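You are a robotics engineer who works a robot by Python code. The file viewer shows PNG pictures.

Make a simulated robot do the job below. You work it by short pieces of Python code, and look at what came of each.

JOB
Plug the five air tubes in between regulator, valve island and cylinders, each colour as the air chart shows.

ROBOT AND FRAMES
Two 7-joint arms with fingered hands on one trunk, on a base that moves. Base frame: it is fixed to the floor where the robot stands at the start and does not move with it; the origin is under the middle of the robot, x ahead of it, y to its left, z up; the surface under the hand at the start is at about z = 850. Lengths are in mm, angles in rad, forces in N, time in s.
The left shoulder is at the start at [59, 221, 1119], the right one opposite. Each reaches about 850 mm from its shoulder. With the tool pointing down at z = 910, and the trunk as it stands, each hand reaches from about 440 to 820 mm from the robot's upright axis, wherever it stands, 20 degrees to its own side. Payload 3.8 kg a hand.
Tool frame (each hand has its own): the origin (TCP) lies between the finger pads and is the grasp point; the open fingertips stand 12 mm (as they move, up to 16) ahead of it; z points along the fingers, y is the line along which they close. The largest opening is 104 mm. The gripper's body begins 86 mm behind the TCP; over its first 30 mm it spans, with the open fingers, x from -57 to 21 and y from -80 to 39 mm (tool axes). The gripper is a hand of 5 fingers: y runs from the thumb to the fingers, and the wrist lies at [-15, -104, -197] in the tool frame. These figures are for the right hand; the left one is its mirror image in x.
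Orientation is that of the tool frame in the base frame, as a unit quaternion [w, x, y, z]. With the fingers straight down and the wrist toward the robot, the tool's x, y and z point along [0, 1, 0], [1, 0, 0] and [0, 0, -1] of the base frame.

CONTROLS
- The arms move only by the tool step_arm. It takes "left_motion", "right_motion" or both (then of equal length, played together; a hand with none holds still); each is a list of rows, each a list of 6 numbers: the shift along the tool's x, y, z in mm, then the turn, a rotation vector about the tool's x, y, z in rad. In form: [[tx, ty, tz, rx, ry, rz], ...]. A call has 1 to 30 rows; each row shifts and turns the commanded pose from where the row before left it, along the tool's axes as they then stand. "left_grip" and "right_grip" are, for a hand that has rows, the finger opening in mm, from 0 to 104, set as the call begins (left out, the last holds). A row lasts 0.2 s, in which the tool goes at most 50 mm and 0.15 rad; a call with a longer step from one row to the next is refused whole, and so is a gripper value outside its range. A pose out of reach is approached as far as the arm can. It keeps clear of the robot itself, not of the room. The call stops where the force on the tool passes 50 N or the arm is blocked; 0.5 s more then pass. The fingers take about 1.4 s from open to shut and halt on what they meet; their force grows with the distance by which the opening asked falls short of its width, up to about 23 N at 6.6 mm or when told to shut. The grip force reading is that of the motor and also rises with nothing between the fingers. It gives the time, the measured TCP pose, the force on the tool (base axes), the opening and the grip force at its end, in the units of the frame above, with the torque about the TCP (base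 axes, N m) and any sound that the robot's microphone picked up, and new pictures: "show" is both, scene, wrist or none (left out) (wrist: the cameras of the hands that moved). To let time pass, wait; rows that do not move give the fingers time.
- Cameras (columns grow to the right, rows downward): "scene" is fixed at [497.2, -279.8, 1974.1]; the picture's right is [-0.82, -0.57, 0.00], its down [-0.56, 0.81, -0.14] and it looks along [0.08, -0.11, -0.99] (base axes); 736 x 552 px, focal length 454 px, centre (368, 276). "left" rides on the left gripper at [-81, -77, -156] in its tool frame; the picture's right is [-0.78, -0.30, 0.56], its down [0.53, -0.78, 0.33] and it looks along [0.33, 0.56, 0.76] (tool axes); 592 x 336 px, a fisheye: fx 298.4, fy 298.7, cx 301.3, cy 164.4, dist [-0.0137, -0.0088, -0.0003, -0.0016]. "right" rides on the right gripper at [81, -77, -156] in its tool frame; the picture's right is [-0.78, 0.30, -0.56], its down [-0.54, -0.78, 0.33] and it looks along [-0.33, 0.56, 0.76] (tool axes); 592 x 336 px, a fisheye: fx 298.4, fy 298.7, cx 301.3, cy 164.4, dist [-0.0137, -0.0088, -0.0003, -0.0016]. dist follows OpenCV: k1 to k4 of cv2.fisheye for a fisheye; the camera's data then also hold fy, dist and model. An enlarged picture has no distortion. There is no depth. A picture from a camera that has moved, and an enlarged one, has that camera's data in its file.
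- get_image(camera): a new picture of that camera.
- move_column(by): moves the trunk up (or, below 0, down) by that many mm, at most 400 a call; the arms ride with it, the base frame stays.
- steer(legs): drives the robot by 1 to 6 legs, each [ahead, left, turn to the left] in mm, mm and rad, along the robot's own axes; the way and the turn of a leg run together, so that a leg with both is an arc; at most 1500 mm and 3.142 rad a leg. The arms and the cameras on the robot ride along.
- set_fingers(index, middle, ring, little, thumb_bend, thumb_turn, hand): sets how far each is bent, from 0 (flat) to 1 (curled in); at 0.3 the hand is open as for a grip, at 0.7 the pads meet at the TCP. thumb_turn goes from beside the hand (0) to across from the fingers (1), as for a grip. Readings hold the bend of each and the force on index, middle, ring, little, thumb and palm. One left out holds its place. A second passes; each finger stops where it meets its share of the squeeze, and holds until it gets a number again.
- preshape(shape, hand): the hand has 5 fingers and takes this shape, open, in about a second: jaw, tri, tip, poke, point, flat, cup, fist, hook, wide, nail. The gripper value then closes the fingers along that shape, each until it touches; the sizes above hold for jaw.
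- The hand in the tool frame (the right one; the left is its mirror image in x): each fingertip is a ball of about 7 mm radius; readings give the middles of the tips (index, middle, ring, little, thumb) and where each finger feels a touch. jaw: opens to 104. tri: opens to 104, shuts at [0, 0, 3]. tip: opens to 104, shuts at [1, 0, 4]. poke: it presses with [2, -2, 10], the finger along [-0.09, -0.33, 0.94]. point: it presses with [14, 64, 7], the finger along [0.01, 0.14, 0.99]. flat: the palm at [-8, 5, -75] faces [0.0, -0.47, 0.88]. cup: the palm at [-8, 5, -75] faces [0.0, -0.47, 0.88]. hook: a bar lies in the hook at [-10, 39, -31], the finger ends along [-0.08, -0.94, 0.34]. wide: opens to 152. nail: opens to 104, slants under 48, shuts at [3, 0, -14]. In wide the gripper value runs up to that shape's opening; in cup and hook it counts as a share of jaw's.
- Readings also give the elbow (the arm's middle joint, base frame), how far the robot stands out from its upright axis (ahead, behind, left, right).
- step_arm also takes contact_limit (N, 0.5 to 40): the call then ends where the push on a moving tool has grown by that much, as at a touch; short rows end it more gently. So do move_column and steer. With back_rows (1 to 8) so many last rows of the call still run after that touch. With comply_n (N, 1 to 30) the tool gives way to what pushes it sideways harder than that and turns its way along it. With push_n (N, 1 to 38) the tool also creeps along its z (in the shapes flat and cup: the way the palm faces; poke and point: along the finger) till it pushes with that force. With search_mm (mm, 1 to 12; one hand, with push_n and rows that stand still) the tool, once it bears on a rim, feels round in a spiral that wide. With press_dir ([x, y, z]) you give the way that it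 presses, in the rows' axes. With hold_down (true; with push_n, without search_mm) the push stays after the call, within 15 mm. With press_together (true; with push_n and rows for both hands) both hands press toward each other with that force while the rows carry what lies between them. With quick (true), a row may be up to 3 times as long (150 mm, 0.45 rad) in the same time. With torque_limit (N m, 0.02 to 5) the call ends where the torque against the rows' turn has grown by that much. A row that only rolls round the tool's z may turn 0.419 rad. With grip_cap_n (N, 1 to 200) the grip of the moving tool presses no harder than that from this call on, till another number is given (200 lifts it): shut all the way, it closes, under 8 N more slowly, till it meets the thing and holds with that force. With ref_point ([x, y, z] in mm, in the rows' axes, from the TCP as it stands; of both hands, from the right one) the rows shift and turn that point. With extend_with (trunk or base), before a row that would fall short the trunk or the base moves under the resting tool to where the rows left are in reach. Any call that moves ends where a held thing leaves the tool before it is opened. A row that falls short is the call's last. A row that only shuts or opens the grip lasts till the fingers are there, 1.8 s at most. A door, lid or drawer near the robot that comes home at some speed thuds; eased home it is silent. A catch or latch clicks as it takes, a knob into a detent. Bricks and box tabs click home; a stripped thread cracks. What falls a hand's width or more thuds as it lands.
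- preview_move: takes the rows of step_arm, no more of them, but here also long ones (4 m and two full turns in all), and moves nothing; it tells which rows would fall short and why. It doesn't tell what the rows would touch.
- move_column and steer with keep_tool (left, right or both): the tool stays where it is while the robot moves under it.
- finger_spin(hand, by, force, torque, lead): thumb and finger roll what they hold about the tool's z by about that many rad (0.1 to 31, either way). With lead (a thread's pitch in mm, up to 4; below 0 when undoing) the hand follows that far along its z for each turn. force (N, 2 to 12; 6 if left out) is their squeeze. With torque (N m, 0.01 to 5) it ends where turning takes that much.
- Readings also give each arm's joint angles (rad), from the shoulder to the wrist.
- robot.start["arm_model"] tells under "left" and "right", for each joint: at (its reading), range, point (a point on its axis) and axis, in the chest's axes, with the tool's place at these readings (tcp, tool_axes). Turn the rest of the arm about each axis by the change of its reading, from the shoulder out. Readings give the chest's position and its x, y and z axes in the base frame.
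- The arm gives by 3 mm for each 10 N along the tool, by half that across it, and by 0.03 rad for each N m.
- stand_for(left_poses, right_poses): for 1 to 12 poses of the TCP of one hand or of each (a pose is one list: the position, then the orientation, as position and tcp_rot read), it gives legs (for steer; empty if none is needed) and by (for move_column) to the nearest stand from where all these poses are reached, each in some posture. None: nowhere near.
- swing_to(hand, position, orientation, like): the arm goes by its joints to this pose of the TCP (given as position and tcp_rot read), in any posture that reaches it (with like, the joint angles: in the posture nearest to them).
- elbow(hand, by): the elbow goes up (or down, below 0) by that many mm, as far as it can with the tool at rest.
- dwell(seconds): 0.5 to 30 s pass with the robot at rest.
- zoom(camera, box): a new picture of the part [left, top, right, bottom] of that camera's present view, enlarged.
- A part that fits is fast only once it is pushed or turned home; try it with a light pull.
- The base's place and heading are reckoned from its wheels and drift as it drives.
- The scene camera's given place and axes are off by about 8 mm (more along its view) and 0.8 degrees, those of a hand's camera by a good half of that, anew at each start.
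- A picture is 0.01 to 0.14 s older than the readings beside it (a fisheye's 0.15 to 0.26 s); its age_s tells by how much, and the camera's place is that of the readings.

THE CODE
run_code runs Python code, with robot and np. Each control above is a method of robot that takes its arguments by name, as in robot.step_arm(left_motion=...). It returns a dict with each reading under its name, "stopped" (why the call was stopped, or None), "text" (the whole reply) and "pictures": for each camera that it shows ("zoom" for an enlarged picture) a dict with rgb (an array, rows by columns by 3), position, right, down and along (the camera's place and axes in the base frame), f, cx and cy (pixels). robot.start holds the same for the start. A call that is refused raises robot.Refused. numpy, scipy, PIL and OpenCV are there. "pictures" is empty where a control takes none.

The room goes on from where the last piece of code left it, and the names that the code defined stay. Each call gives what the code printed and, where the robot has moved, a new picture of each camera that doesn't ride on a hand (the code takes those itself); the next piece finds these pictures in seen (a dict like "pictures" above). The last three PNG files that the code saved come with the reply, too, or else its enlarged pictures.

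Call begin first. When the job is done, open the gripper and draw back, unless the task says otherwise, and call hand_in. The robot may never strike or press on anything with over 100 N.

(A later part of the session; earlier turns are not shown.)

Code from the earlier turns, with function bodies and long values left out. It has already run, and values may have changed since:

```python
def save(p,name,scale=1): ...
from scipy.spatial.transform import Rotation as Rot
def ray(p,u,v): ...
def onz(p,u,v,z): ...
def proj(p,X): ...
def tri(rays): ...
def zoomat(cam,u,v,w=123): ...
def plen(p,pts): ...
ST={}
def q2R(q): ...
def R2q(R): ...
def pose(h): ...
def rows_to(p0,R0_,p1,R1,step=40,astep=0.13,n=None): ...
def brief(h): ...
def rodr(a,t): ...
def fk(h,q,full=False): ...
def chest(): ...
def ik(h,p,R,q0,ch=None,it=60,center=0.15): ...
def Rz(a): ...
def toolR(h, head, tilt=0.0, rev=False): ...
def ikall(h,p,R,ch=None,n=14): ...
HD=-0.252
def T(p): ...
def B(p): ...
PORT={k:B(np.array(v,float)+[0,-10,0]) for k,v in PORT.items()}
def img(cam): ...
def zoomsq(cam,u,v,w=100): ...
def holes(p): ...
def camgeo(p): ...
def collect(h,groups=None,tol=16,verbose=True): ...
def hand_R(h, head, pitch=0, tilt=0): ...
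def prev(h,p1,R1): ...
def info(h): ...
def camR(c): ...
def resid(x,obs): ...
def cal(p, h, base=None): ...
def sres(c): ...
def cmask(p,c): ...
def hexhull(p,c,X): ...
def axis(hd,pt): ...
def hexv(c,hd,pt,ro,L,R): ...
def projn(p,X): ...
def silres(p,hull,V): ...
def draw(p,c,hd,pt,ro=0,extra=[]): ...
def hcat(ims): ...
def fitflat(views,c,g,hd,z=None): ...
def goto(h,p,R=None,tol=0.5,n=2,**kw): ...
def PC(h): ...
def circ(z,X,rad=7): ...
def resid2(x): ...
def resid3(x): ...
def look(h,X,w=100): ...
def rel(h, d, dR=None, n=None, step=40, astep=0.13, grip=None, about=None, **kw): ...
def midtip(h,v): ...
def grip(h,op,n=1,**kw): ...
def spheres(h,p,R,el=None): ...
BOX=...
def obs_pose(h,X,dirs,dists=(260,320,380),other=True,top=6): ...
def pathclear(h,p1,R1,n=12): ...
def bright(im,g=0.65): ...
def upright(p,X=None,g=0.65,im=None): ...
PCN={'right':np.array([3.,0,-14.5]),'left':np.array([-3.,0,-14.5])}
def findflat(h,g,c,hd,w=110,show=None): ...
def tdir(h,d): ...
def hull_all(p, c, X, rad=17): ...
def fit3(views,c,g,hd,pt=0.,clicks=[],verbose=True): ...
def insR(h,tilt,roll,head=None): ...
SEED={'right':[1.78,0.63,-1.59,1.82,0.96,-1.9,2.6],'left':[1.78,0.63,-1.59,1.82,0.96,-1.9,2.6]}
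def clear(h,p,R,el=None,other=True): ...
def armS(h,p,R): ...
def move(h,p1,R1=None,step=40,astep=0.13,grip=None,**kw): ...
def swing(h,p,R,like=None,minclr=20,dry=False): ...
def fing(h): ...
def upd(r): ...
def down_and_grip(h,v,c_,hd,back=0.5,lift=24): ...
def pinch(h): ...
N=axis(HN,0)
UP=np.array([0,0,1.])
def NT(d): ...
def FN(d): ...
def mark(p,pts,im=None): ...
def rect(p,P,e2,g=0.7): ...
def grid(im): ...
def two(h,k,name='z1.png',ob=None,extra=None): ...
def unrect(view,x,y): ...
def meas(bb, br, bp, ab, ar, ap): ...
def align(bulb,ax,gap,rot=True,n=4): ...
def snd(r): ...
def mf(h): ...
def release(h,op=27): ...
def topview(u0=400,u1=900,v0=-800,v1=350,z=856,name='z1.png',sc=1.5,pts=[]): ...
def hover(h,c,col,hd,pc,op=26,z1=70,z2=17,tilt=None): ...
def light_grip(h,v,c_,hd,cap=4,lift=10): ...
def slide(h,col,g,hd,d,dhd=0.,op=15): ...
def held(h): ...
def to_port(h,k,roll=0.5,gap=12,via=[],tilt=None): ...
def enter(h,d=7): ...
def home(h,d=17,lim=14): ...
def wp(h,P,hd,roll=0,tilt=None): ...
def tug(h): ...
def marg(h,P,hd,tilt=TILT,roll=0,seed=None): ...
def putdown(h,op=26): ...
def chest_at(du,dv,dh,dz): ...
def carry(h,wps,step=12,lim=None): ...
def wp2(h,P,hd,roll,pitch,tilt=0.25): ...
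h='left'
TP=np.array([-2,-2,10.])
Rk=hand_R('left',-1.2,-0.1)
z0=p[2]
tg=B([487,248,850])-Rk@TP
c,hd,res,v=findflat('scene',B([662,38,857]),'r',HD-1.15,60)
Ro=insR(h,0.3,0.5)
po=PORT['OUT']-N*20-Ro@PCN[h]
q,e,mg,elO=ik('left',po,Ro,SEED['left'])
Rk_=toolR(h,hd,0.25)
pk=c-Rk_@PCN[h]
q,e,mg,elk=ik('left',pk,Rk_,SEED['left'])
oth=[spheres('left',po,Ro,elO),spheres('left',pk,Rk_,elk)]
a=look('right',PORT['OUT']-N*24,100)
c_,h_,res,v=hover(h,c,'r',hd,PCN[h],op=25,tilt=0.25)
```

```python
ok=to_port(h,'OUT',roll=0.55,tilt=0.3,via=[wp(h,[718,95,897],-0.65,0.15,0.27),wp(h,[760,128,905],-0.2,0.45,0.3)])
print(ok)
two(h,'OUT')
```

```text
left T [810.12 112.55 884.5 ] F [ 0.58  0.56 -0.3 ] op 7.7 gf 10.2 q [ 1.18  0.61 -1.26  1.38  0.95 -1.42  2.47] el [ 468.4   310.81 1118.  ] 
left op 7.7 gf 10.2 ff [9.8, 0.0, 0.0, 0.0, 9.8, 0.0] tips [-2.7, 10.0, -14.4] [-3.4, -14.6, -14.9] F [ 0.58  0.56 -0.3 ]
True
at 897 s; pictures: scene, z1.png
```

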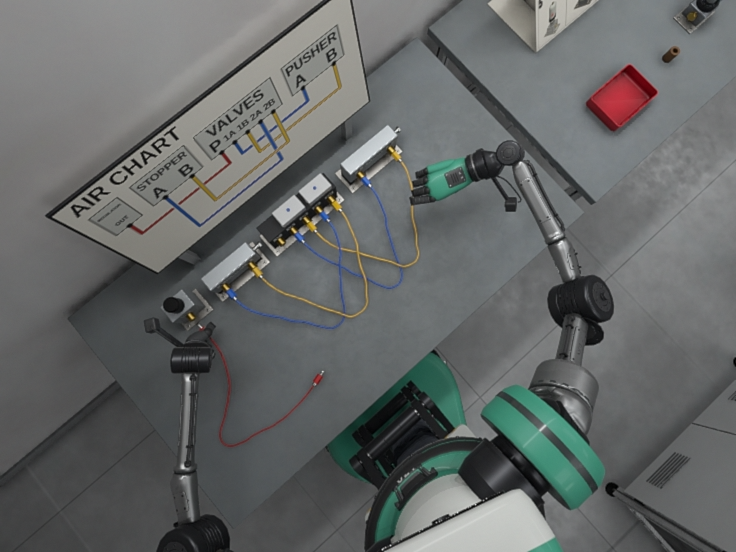

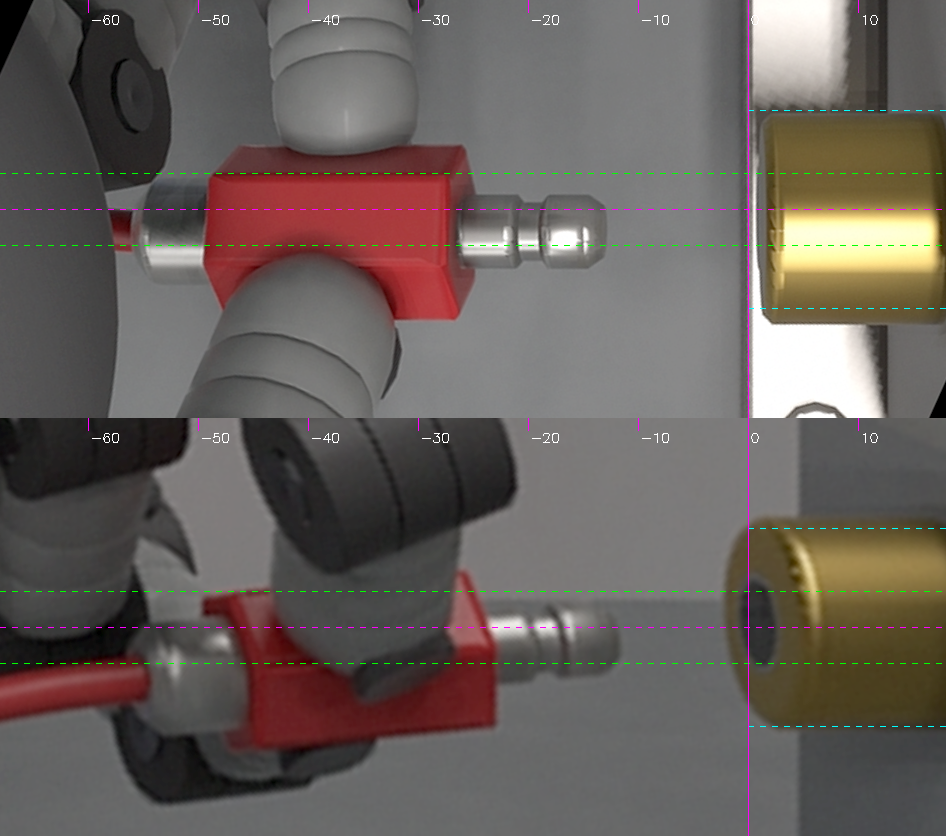

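```python
bulb,ax=meas((574,232),(168,231),(762,219),(585,642),(195,676),(760,624))
align(bulb,ax,3)
two(h,'OUT')
```

```text
bulb [-16.85  -1.45  -1.28] miss 0.34 axis [99.63  0.7   8.51]
at 899 s; pictures: scene, z1.png
```

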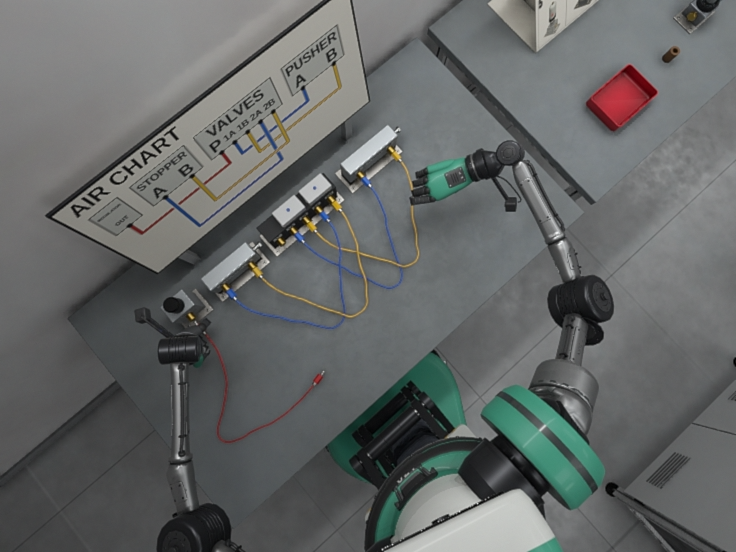

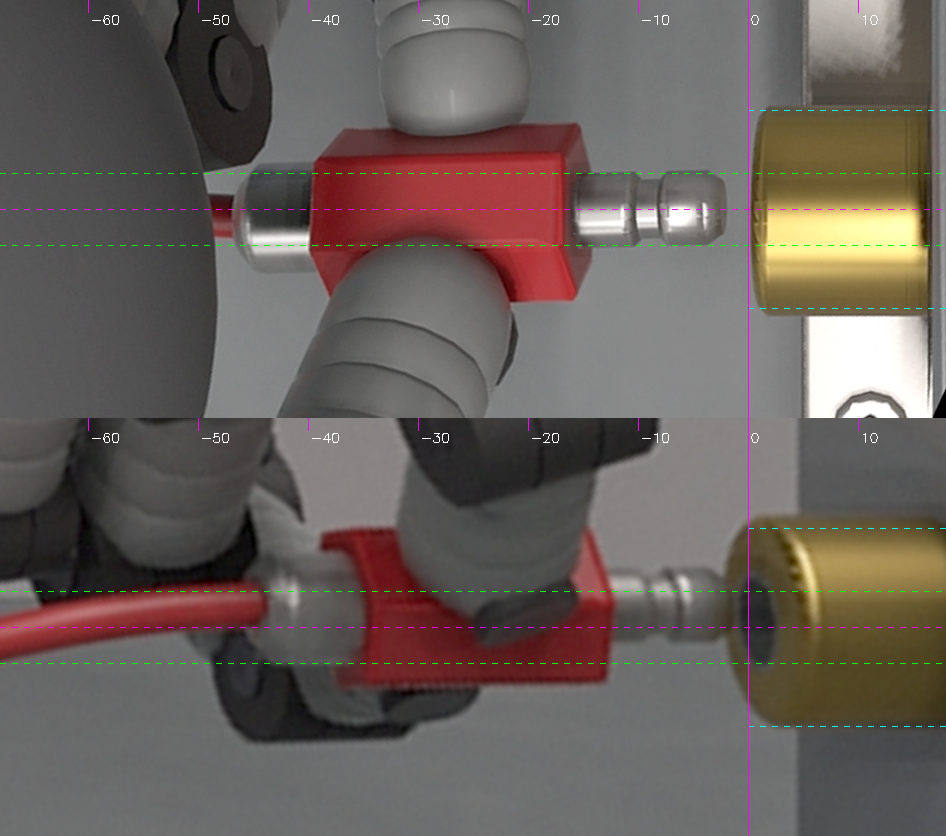

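```python
rel(h,FN([0.3,-0.1,-1.6]),n=2);upd(robot.dwell(seconds=0.7))
two(h,'OUT')
```

```text
at 900 s; pictures: scene, z1.png
```

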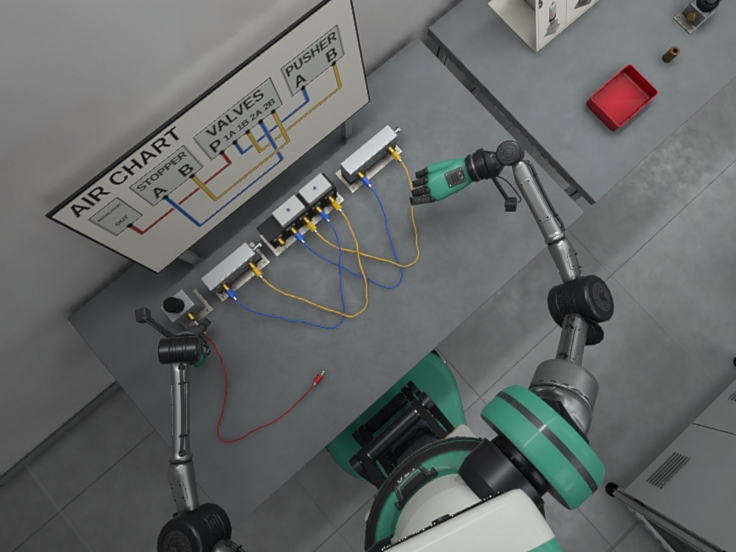

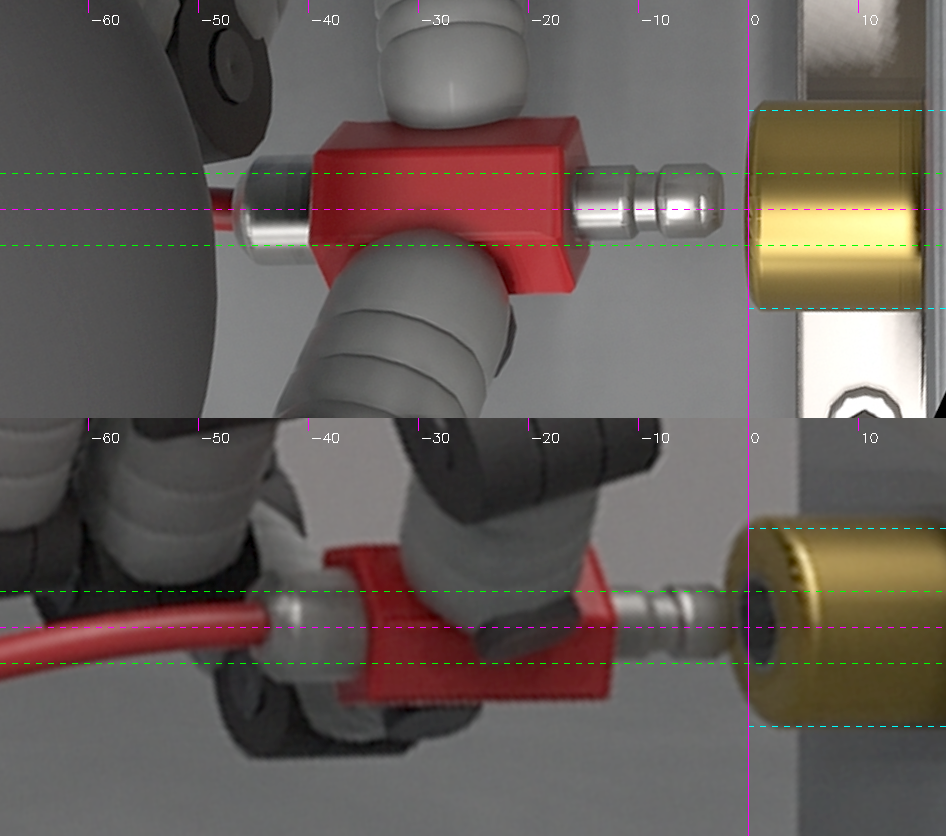

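```python
rel(h,FN([0.3,-0.3,0]),n=1)
f=enter(h,6.3)
two(h,'OUT','z1.png')
if np.linalg.norm(f)<4:
    home(h,lim=17); two(h,'OUT','z2.png')
```

```text
force [-2.07 -0.11 -0.43] pos [-21.82   2.56   1.47]
SOUND ['heard: snap']
force [-16.71  -1.7    0.02] pos [-10.31   1.13   0.78]
left op 7.1 gf 22.4 ff [20.6, 0.0, 0.0, 0.0, 23.8, 0.0] tips [-3.8, 9.9, -13.7] [-1.9, -12.8, -16.0] F [-16.69  -2.54  -0.5 ]
at 909 s; pictures: scene, z1.png, z2.png
```

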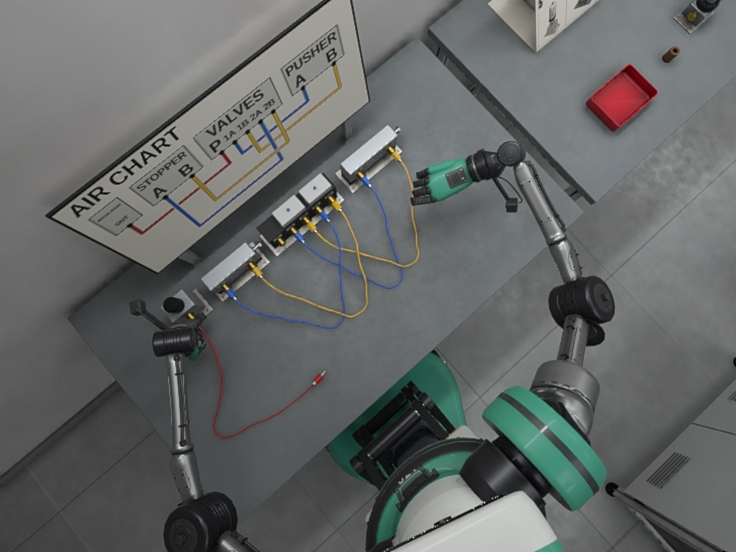

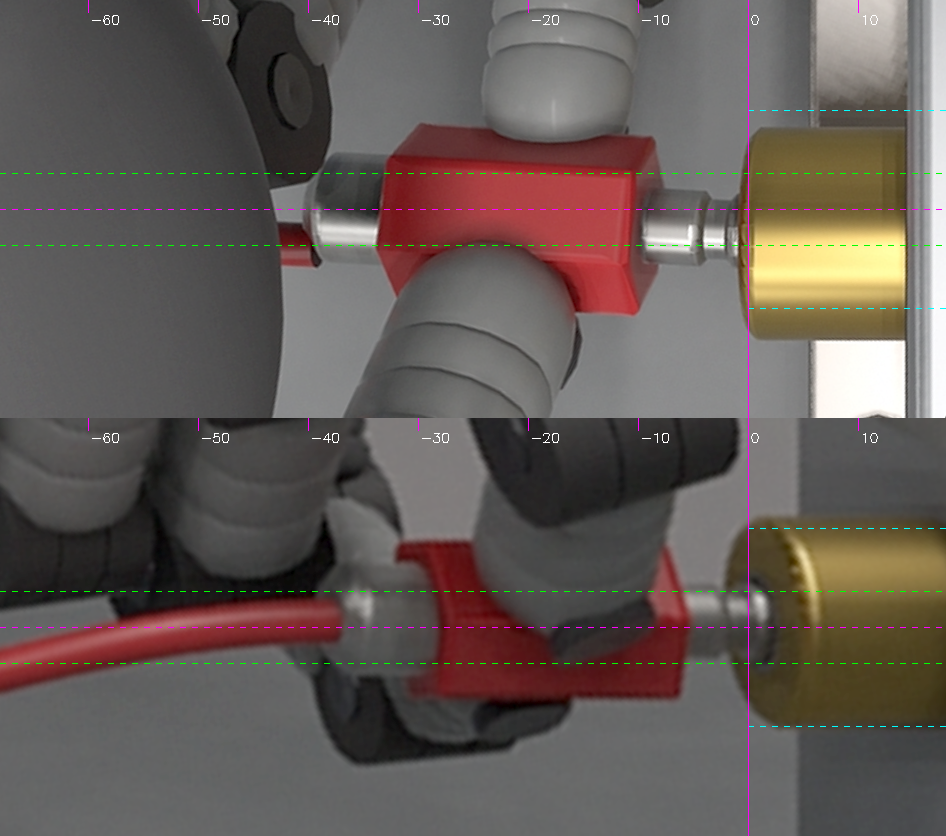

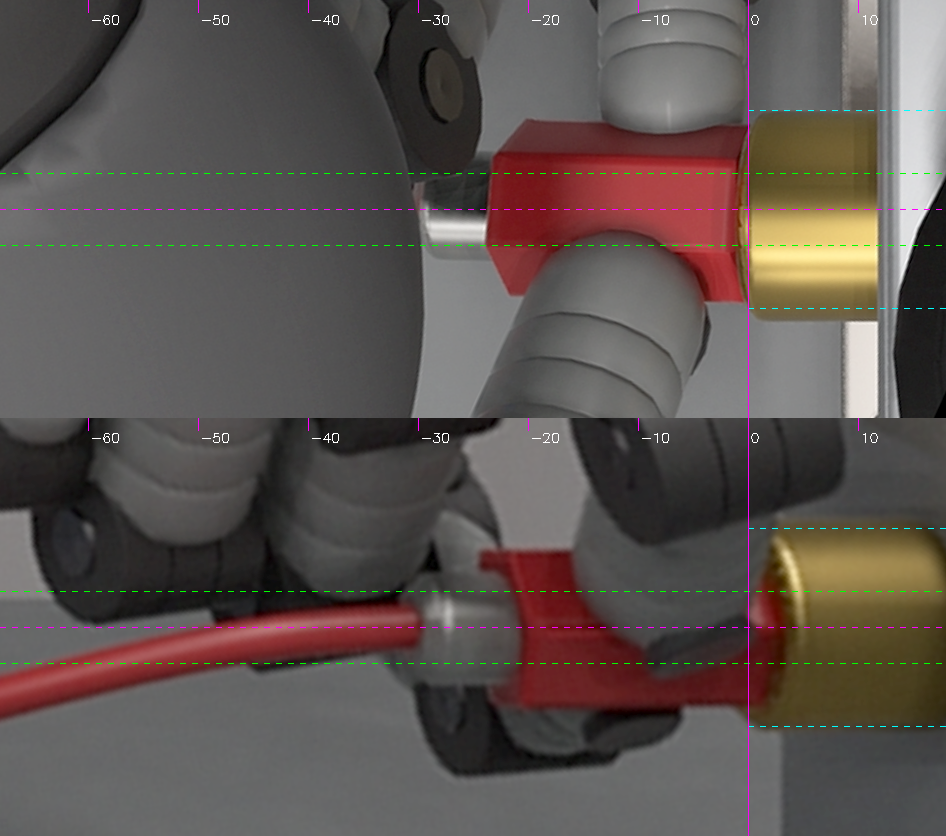

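```python
f=tug(h)
two(h,'OUT','z1.png')
if f[0]>3:
    release(h)
    rel(h,UP*45-N*30,n=3)
    move(h,B([690,260,1030]),toolR(h,HD-0.4,0.25))
    _=topview(400,900,-350,400,sc=1.3,name='t1.png')
```

```text
force [-16.55  -2.43   0.2 ] pos [-10.31   1.13   0.78]
force [-9.91 -2.45  0.78] pos [-9.39  1.22 -0.8 ]
force [-3.71 -2.22  0.82] pos [-11.43  -0.09   0.58]
force [ 1.48 -2.14  0.29] pos [-12.52   0.48  -0.53]
force [ 2.82 -2.27  0.53] pos [-12.65   0.58  -0.44]
force [ 4.88 -2.49  0.79] pos [-13.74   0.82   0.16]
left op 27.8 gf 0.1 ff [0.0, 0.1, 0.0, 0.1, 0.0, 0.0] tips [-1.8, 21.4, -14.3] [-1.3, -22.1, -14.1] F [ 0.34 -0.12 -0.2 ]
left T [795.65 139.49 943.9 ] F [ 0.1  -0.39  0.2 ] op 27.8 gf 0.1 q [ 1.25  0.69 -1.2   1.44  1.07 -1.59  2.4 ] el [ 467.01  328.62 1143.7 ]
at 925 s; pictures: scene, z1.png, t1.png
```

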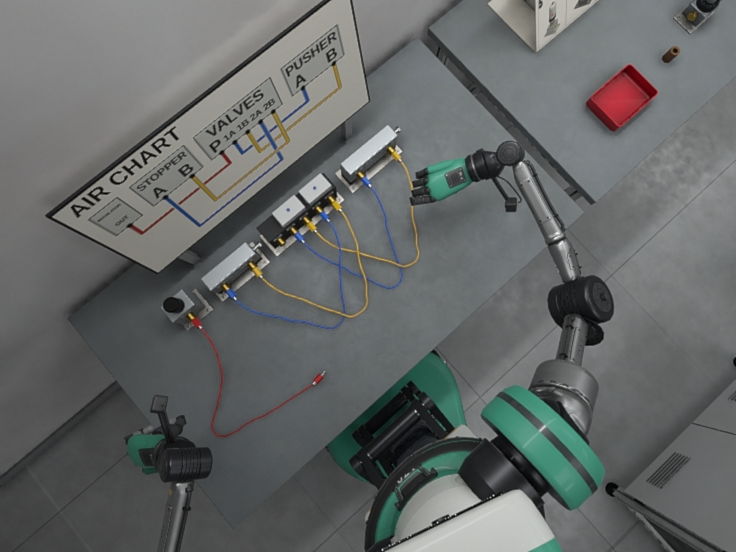

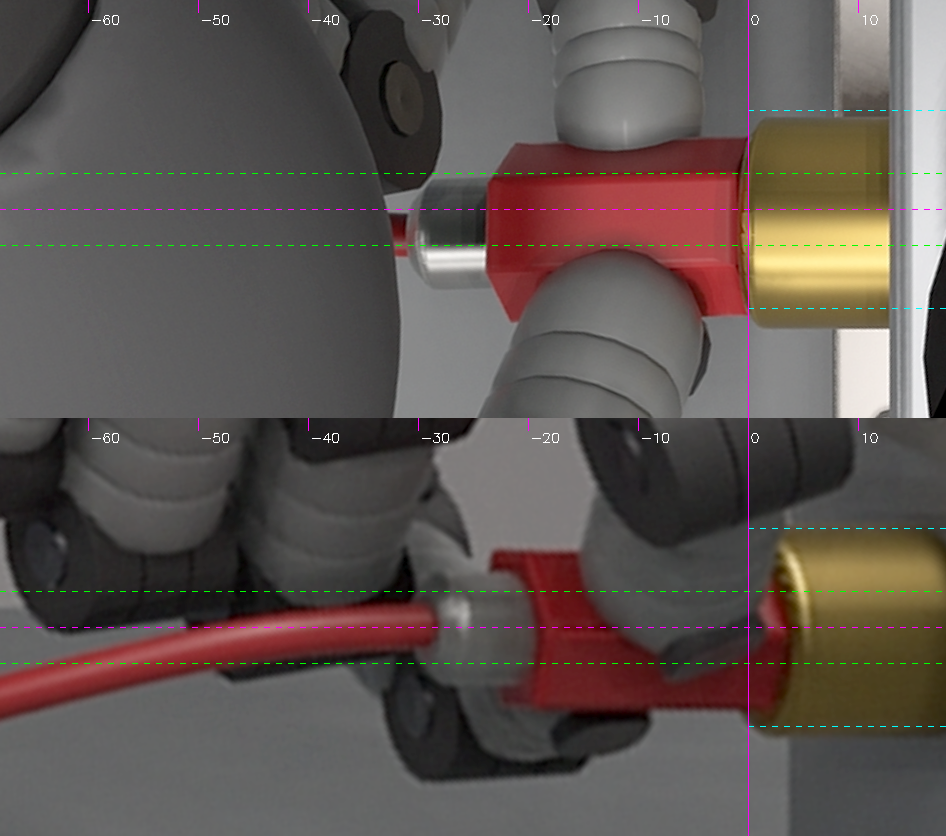

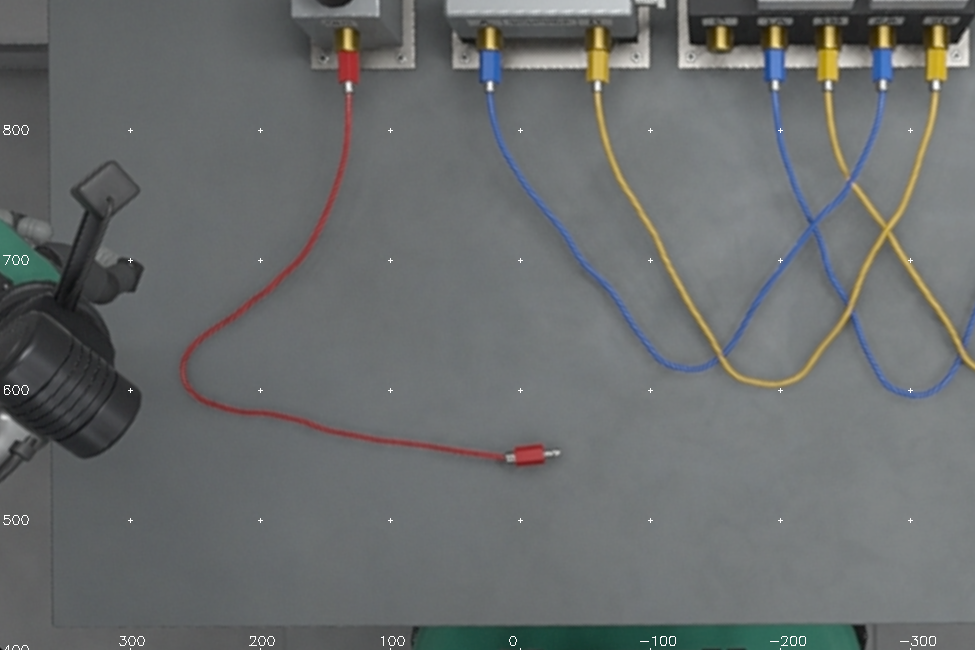

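```python
c,hd,res,v=findflat('scene',B([550,-7,857]),'r',HD-1.48,60)
R=toolR(h,hd,0.25);p=c-R@PCN[h];q,e,mg,el=ik(h,p+[0,0,70],R,ST['left_joint angles']);print(q,e,mg,clear(h,p+[0,0,70],R,el))
move(h,B([600,80,990]),toolR(h,HD-1.2,0.25))
c_,h_,res,v=hover(h,c,'r',hd,PCN[h],op=25,tilt=0.25)
if res<0.7 and abs(h_-hd)<0.12:
    b0=down_and_grip(h,v,c_,h_,back=2)
    b=look(h,pinch(h),110)
    save(hcat([v['ov'],b0['rgb'],b['rgb']]),'h1.png')
else: save(v['ov'],'h1.png')
```

```text
scene plug [549.09  -7.46 857.  ] hd -1.459 roll 0.27 res 0.15
[ 0.89  0.86 -1.41  2.46  0.29 -1.48  1.71] 2.3912282170473697e-13 0.05467924412863123 18.761749265795345
SHORT by 4.1 mm 0.01 rad chest axes: [[0.9686, -0.2386, -0.0696], [0.2392, 0.971, 0.0002], [0.0676, -0.0169, 0.9976]]
left T [549.86  -5.57 861.9 ] F [-0.29  0.34  0.  ] op 24.9 gf 0.1 q [ 1.05  0.86 -1.7   2.36  0.2  -1.34  1.88] el [ 412.59  369.13 1104.6 ] 
left plug [551.73  -8.7  857.  ] hd -1.487 roll -0.21 res 0.47
mid-plug [-1.82  3.53 17.59] dhd -0.027
STOPPED stopped in row 10 (left hand): the force on the tool changed by as much as was asked; the commanded pose now lies on the row's line, as far along as the tool got
left op 25.3 gf 0.1 ff [0.0, 0.0, 0.0, 0.1, 2.0, 0.0] tips [-2.0, 20.5, -14.6] [-2.2, -19.4, -15.1] F [-0.94 -0.35  1.4 ]
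 touch [None, None, None, None, [1.9, -22.7, -7.1]] z 843.8
left op 11.8 gf 4.5 ff [4.2, 0.0, 0.1, 0.1, 3.8, 0.0] tips [-2.9, 12.6, -13.4] [-2.6, -14.3, -15.7] F [0.12 0.75 1.  ]
left op 8.1 gf 10.2 ff [8.7, 0.0, 0.1, 0.0, 8.8, 0.1] tips [-3.5, 9.8, -13.8] [-2.6, -14.6, -14.9] F [ 0.73 -0.84 -0.6 ]
 touch [[-3.5, 6.4, -14.6], None, None, None, [-2.9, -9.4, -13.2]]
at 938 s; pictures: scene, h1.png
```

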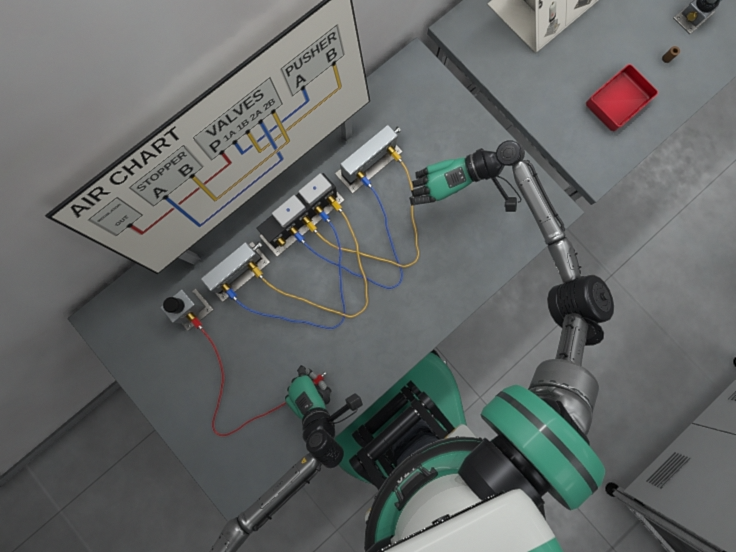

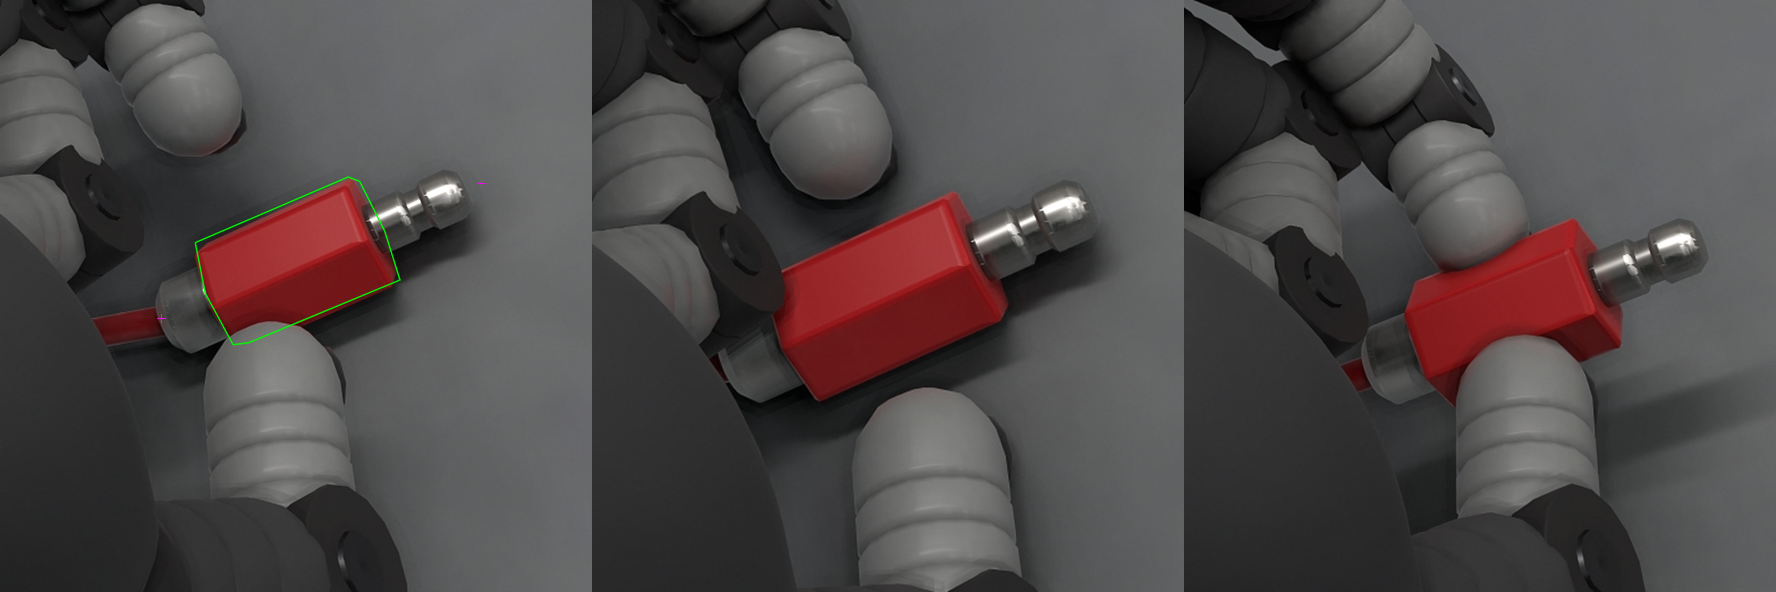

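```python
wl=[([585,-35,930],-1.15,0.0,0.25),([650,-100,940],-0.7,0.2,0.28),([720,-140,935],-0.3,0.55,0.32),([775,-152,920],-0.06,0.72,0.35)]
print([round(float(marg(h,P_,hd_,t,ro)),2) for P_,hd_,ro,t in wl])
ok=carry(h,[wp(h,P_,hd_,ro,t) for P_,hd_,ro,t in wl])
if ok:
    ok=to_port(h,'P',roll=0.72,tilt=0.35)
    two(h,'P')
print(ok)
```

```text
[0.24, 0.3, 0.35, 0.28]
left T [ 777.24 -161.19  909.2 ] F [-0.17 -0.15  0.3 ] op 7.8 gf 10.3 q [ 1.05 -0.02 -1.04  1.16  0.63 -1.54  2.66] el [ 491.79  135.71 1078.4 ] 
left T [ 812.88 -162.86  886.9 ] F [ 0.17 -0.27 -0.7 ] op 8.4 gf 9.8 q [ 1.17 -0.1  -1.17  0.89  0.74 -1.38  2.69] el [ 499.22  111.29 1102.8 ] 
left op 8.4 gf 9.8 ff [9.5, 0.0, 0.1, 0.1, 10.0, 0.0] tips [-2.6, 10.6, -14.3] [-2.6, -14.6, -14.9] F [ 0.17 -0.27 -0.7 ]
True
at 948 s; pictures: scene, z1.png
```

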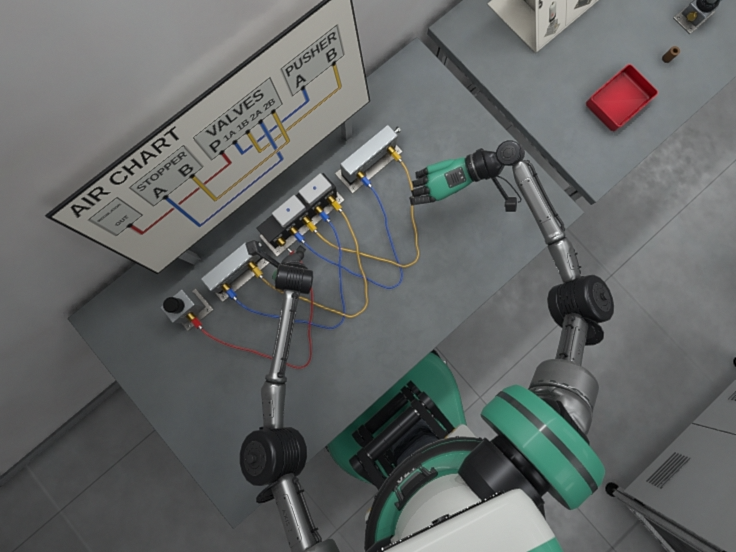

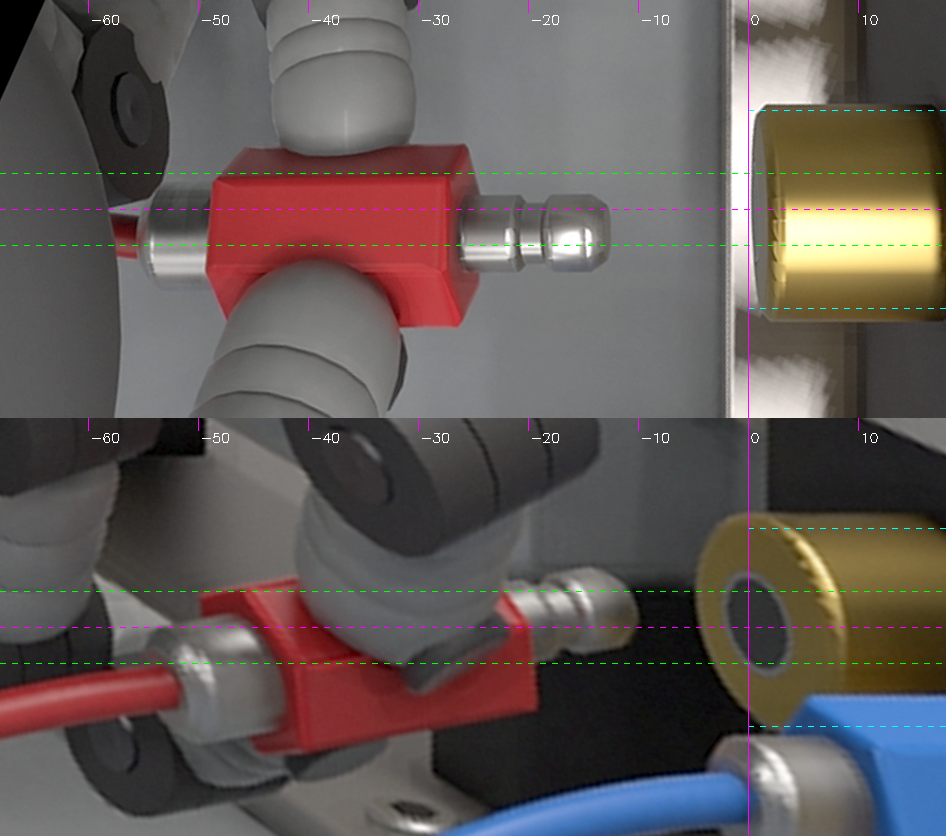

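```python
bulb,ax=meas((577,233),(172,236),(762,213),(594,610),(212,678),(757,622))
dR=Rot.align_vectors([N],[ax])[0].as_matrix()
p0,R0c=pose(h)
for extra in (0,0.08,0.15):
    for sg in ((1,) if extra==0 else (1,-1)):
        Rn=rodr(N,sg*extra)@dR@R0c
        ab=R0c.T@(bulb-p0)
        o=[]
        for g in (3,-19):
            pn=PORT['P']-N*(g+3.2)-Rn@ab
            q,e,mg,el=ik(h,pn,Rn,ST['left_joint angles']);o.append((round(float(e),1),round(float(mg),2),prev(h,pn,Rn)['text'][:40].replace('\n',' ')))
        print(sg*extra,'tool y',NT(Rn[:,1]),o)
```

```text
bulb [-16.4   -1.58   1.69] miss 0.46 axis [98.72  5.13 15.11]
0 tool y [-0.06  0.75 -0.65] [(0.0, 0.16, 'every row is in reach left fingertips at'), (16.7, 0.0, 'left hand would fall short: row 1 (row 1')]
0.08 tool y [-0.06  0.8  -0.59] [(1.6, 0.0, 'every row is in reach left fingertips at'), (64.0, 0.0, 'left hand would fall short: row 1 (row 1')]
-0.08 tool y [-0.06  0.7  -0.71] [(0.0, 0.23, 'every row is in reach left fingertips at'), (8.4, 0.1, 'left hand would fall short: row 1 (row 1')]
0.15 tool y [-0.06  0.84 -0.53] [(40.6, 0.0, 'every row is in reach left fingertips at'), (87.2, 0.0, 'left hand would fall short: row 2 (row 2')]
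-0.15 tool y [-0.06  0.65 -0.76] [(0.0, 0.28, 'every row is in reach left fingertips at'), (1.0, 0.07, 'every row is in reach left fingertips at')]
at 948 s; pictures: scene
```

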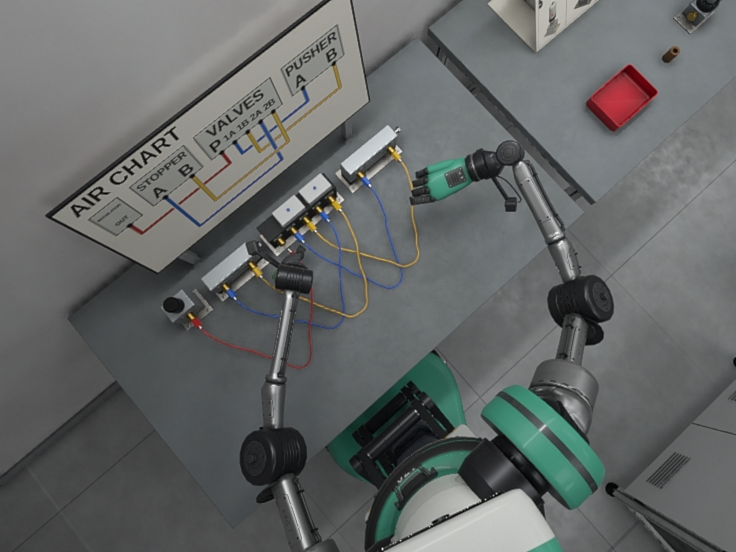

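```python
rel(h,FN([-25,0,8]),n=4)
pl0=pose('left')[0];pr0=pose('right')[0]
r=upd(robot.steer(legs=[[0,-90,0]],keep_tool='both'));print(r['stopped']);snd(r)
print([l for l in r['text'].split('\n') if l.startswith(('robot x','stands','chest pos'))])
print(pose('left')[0]-pl0,pose('right')[0]-pr0);info('left');info('right');fing(h)
BOX[5]=([0,-320,700],[355,20,1500])
two(h,'P')
```

```text
None
['robot x, y, heading: [169.8, -195.1, -0.239]', 'stands out: [585.0, 360.0, 348.0, 539.0]', 'chest position: [160.1, -190.3, 1226.2]']
[0.1 1.3 0.6] [-0.3  0.3  0.3]
left T [ 787.06 -160.83  896.3 ] F [ 0.85 -0.09 -0.3 ] op 8.4 gf 10.5 q [ 1.1   0.26 -1.17  1.35  0.81 -1.47  2.75] el [ 494.13  130.63 1087.1 ] 
right T [ 718.4  -468.88  959.1 ] F [-0.1  -0.02 -0.4 ] op 27.4 gf 0.1 q [ 0.3   0.98 -0.08  1.54  1.92 -1.22 -1.55] el [ 312.19 -606.51 1070.6 ] 
left op 8.4 gf 10.5 ff [9.5, 0.0, 0.0, 0.0, 9.9, 0.0] tips [-2.6, 10.6, -14.3] [-2.6, -14.6, -14.9] F [ 0.85 -0.09 -0.3 ]
at 952 s; pictures: scene, z1.png
```

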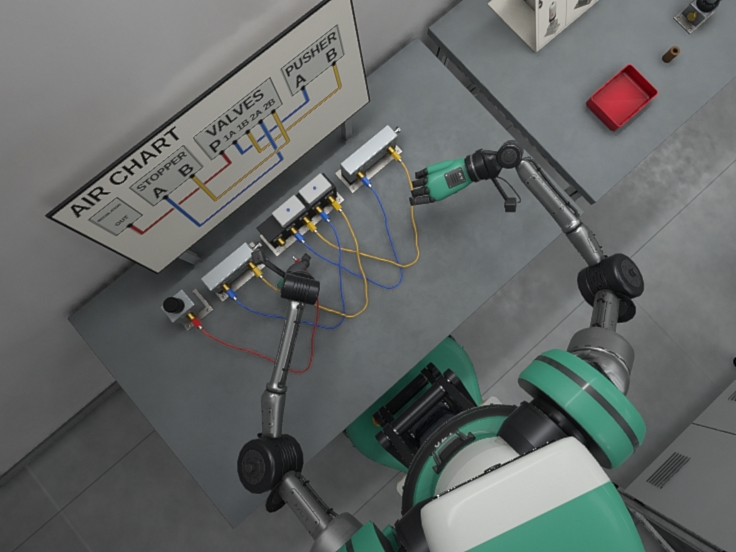

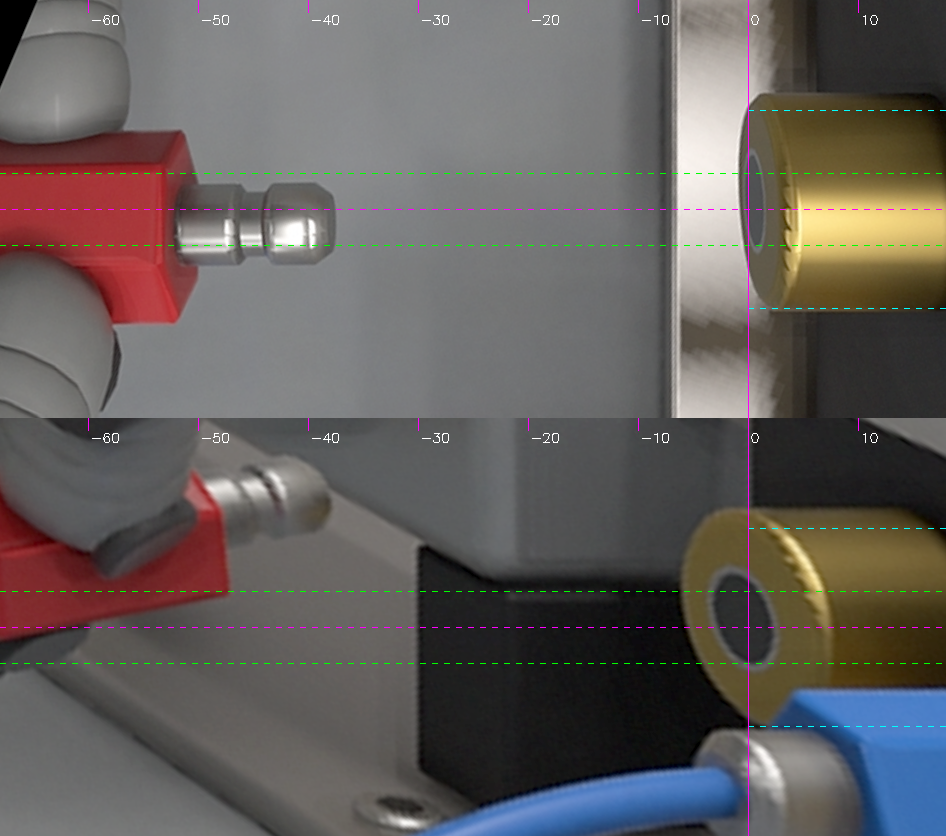

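```python
Rn=rodr(N,-0.04)@dR@R0c
for g in (10,3,-19):
    pn=PORT['P']-N*(g+3.2)-Rn@ab
    q,e,mg,el=ik(h,pn,Rn,ST['left_joint angles']);print(round(float(e),1),round(float(mg),2),prev(h,pn,Rn)['text'][:30].replace('\n',' '))
pn=PORT['P']-N*(10+3.2)-Rn@ab
move(h,pn-N*15+UP*4,Rn,step=8,astep=0.05)
move(h,pn,Rn,step=5,contact_limit=4);upd(robot.dwell(seconds=0.7));info(h)
two(h,'P')
```

```text
0.0 0.52 every row is in reach left fin
0.0 0.51 every row is in reach left fin
0.0 0.43 every row is in reach left fin
left T [ 814.17 -159.43  887.6 ] F [0.36 0.2  0.1 ] op 8.4 gf 9.6 q [ 1.16  0.14 -1.11  1.02  0.95 -1.46  2.49] el [ 504.49   95.61 1102.4 ]
at 955 s; pictures: scene, z1.png
```

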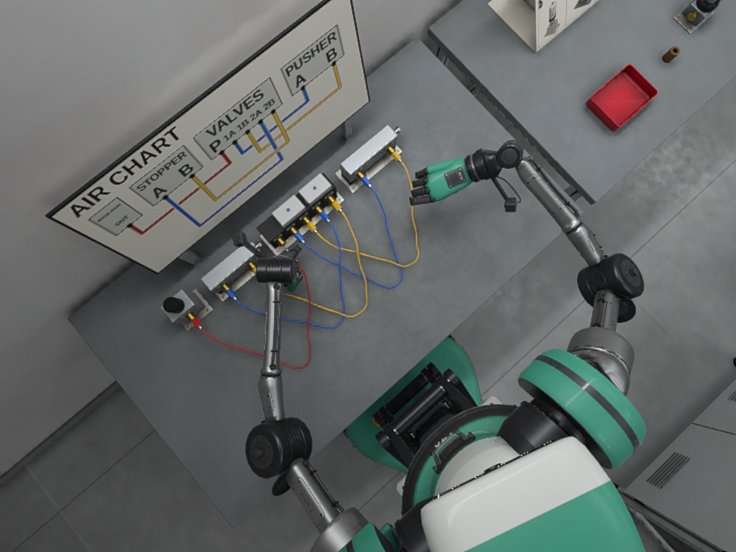

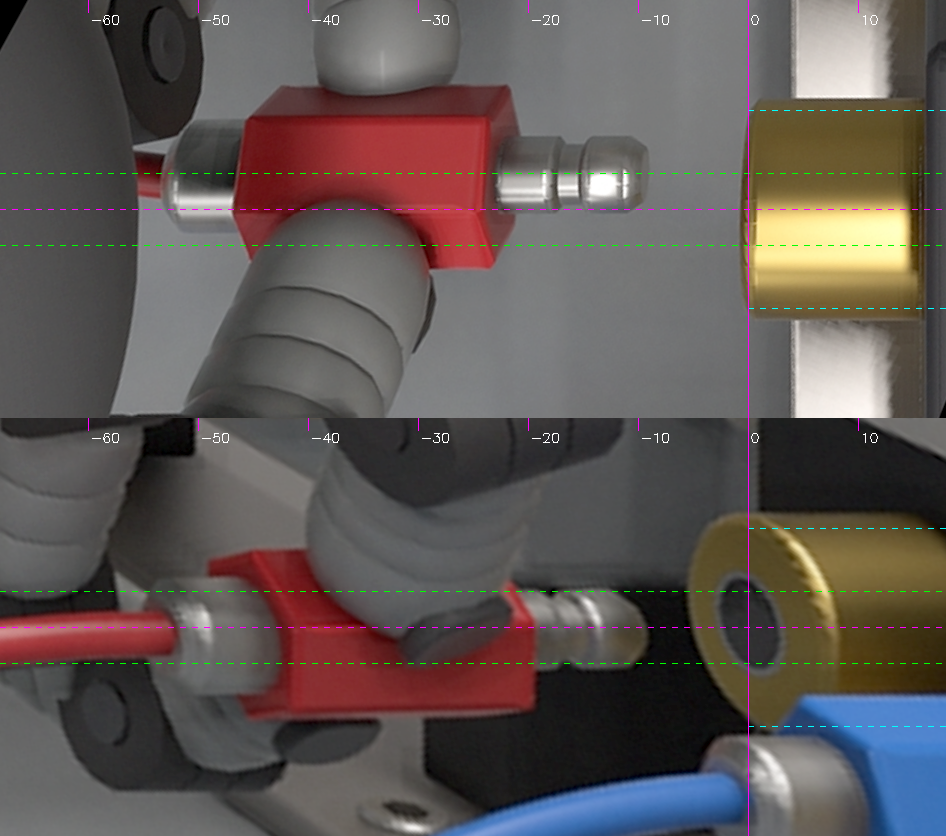

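```python
bulb,ax=meas((616,174),(200,176),(747,209),(603,629),(210,636),(750,622))
align(bulb,ax,3)
two(h,'P')
```

```text
bulb [-11.97   2.54  -1.53] miss 0.24 axis [99.99  0.95  1.42]
at 957 s; pictures: scene, z1.png
```

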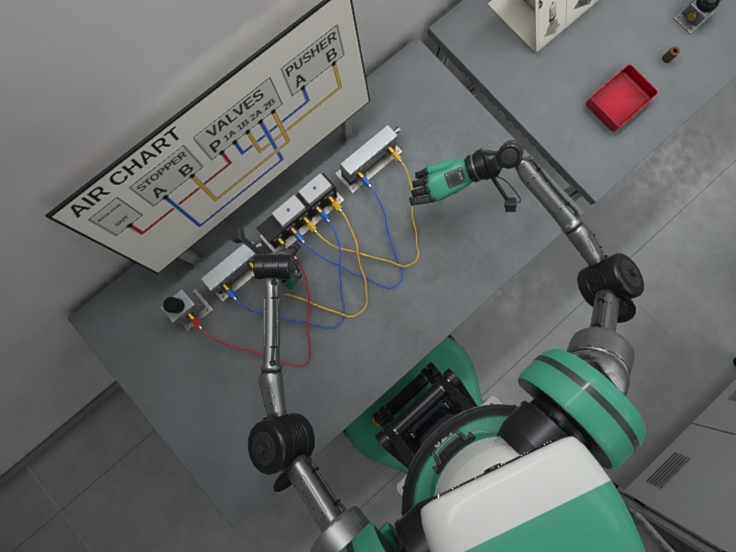

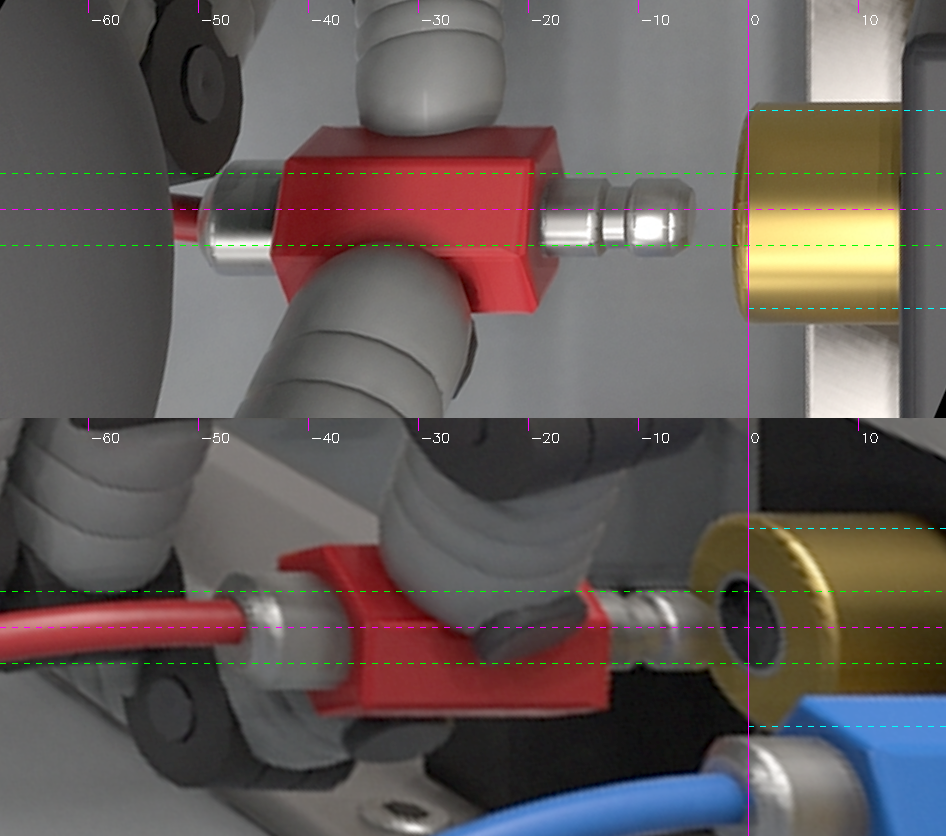

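```python
rel(h,FN([1.0,0.3,0.5]),n=1)
f=enter(h,6.8)
two(h,'P','z1.png')
if np.linalg.norm(f)<4:
    home(h,lim=17); two(h,'P','z2.png')
```

```text
force [-2.16  0.36 -0.28] pos [-21.92   1.32   1.58]
SOUND ['heard: snap']
force [-14.27   0.06  -3.23] pos [-9.51  1.57  1.28]
left op 7.8 gf 23.0 ff [20.6, 0.1, 0.1, 0.1, 18.4, 0.0] tips [-2.3, 10.8, -14.3] [-0.4, -12.1, -16.0] F [-14.39   0.94  -3.7 ]
at 965 s; pictures: scene, z1.png, z2.png
```

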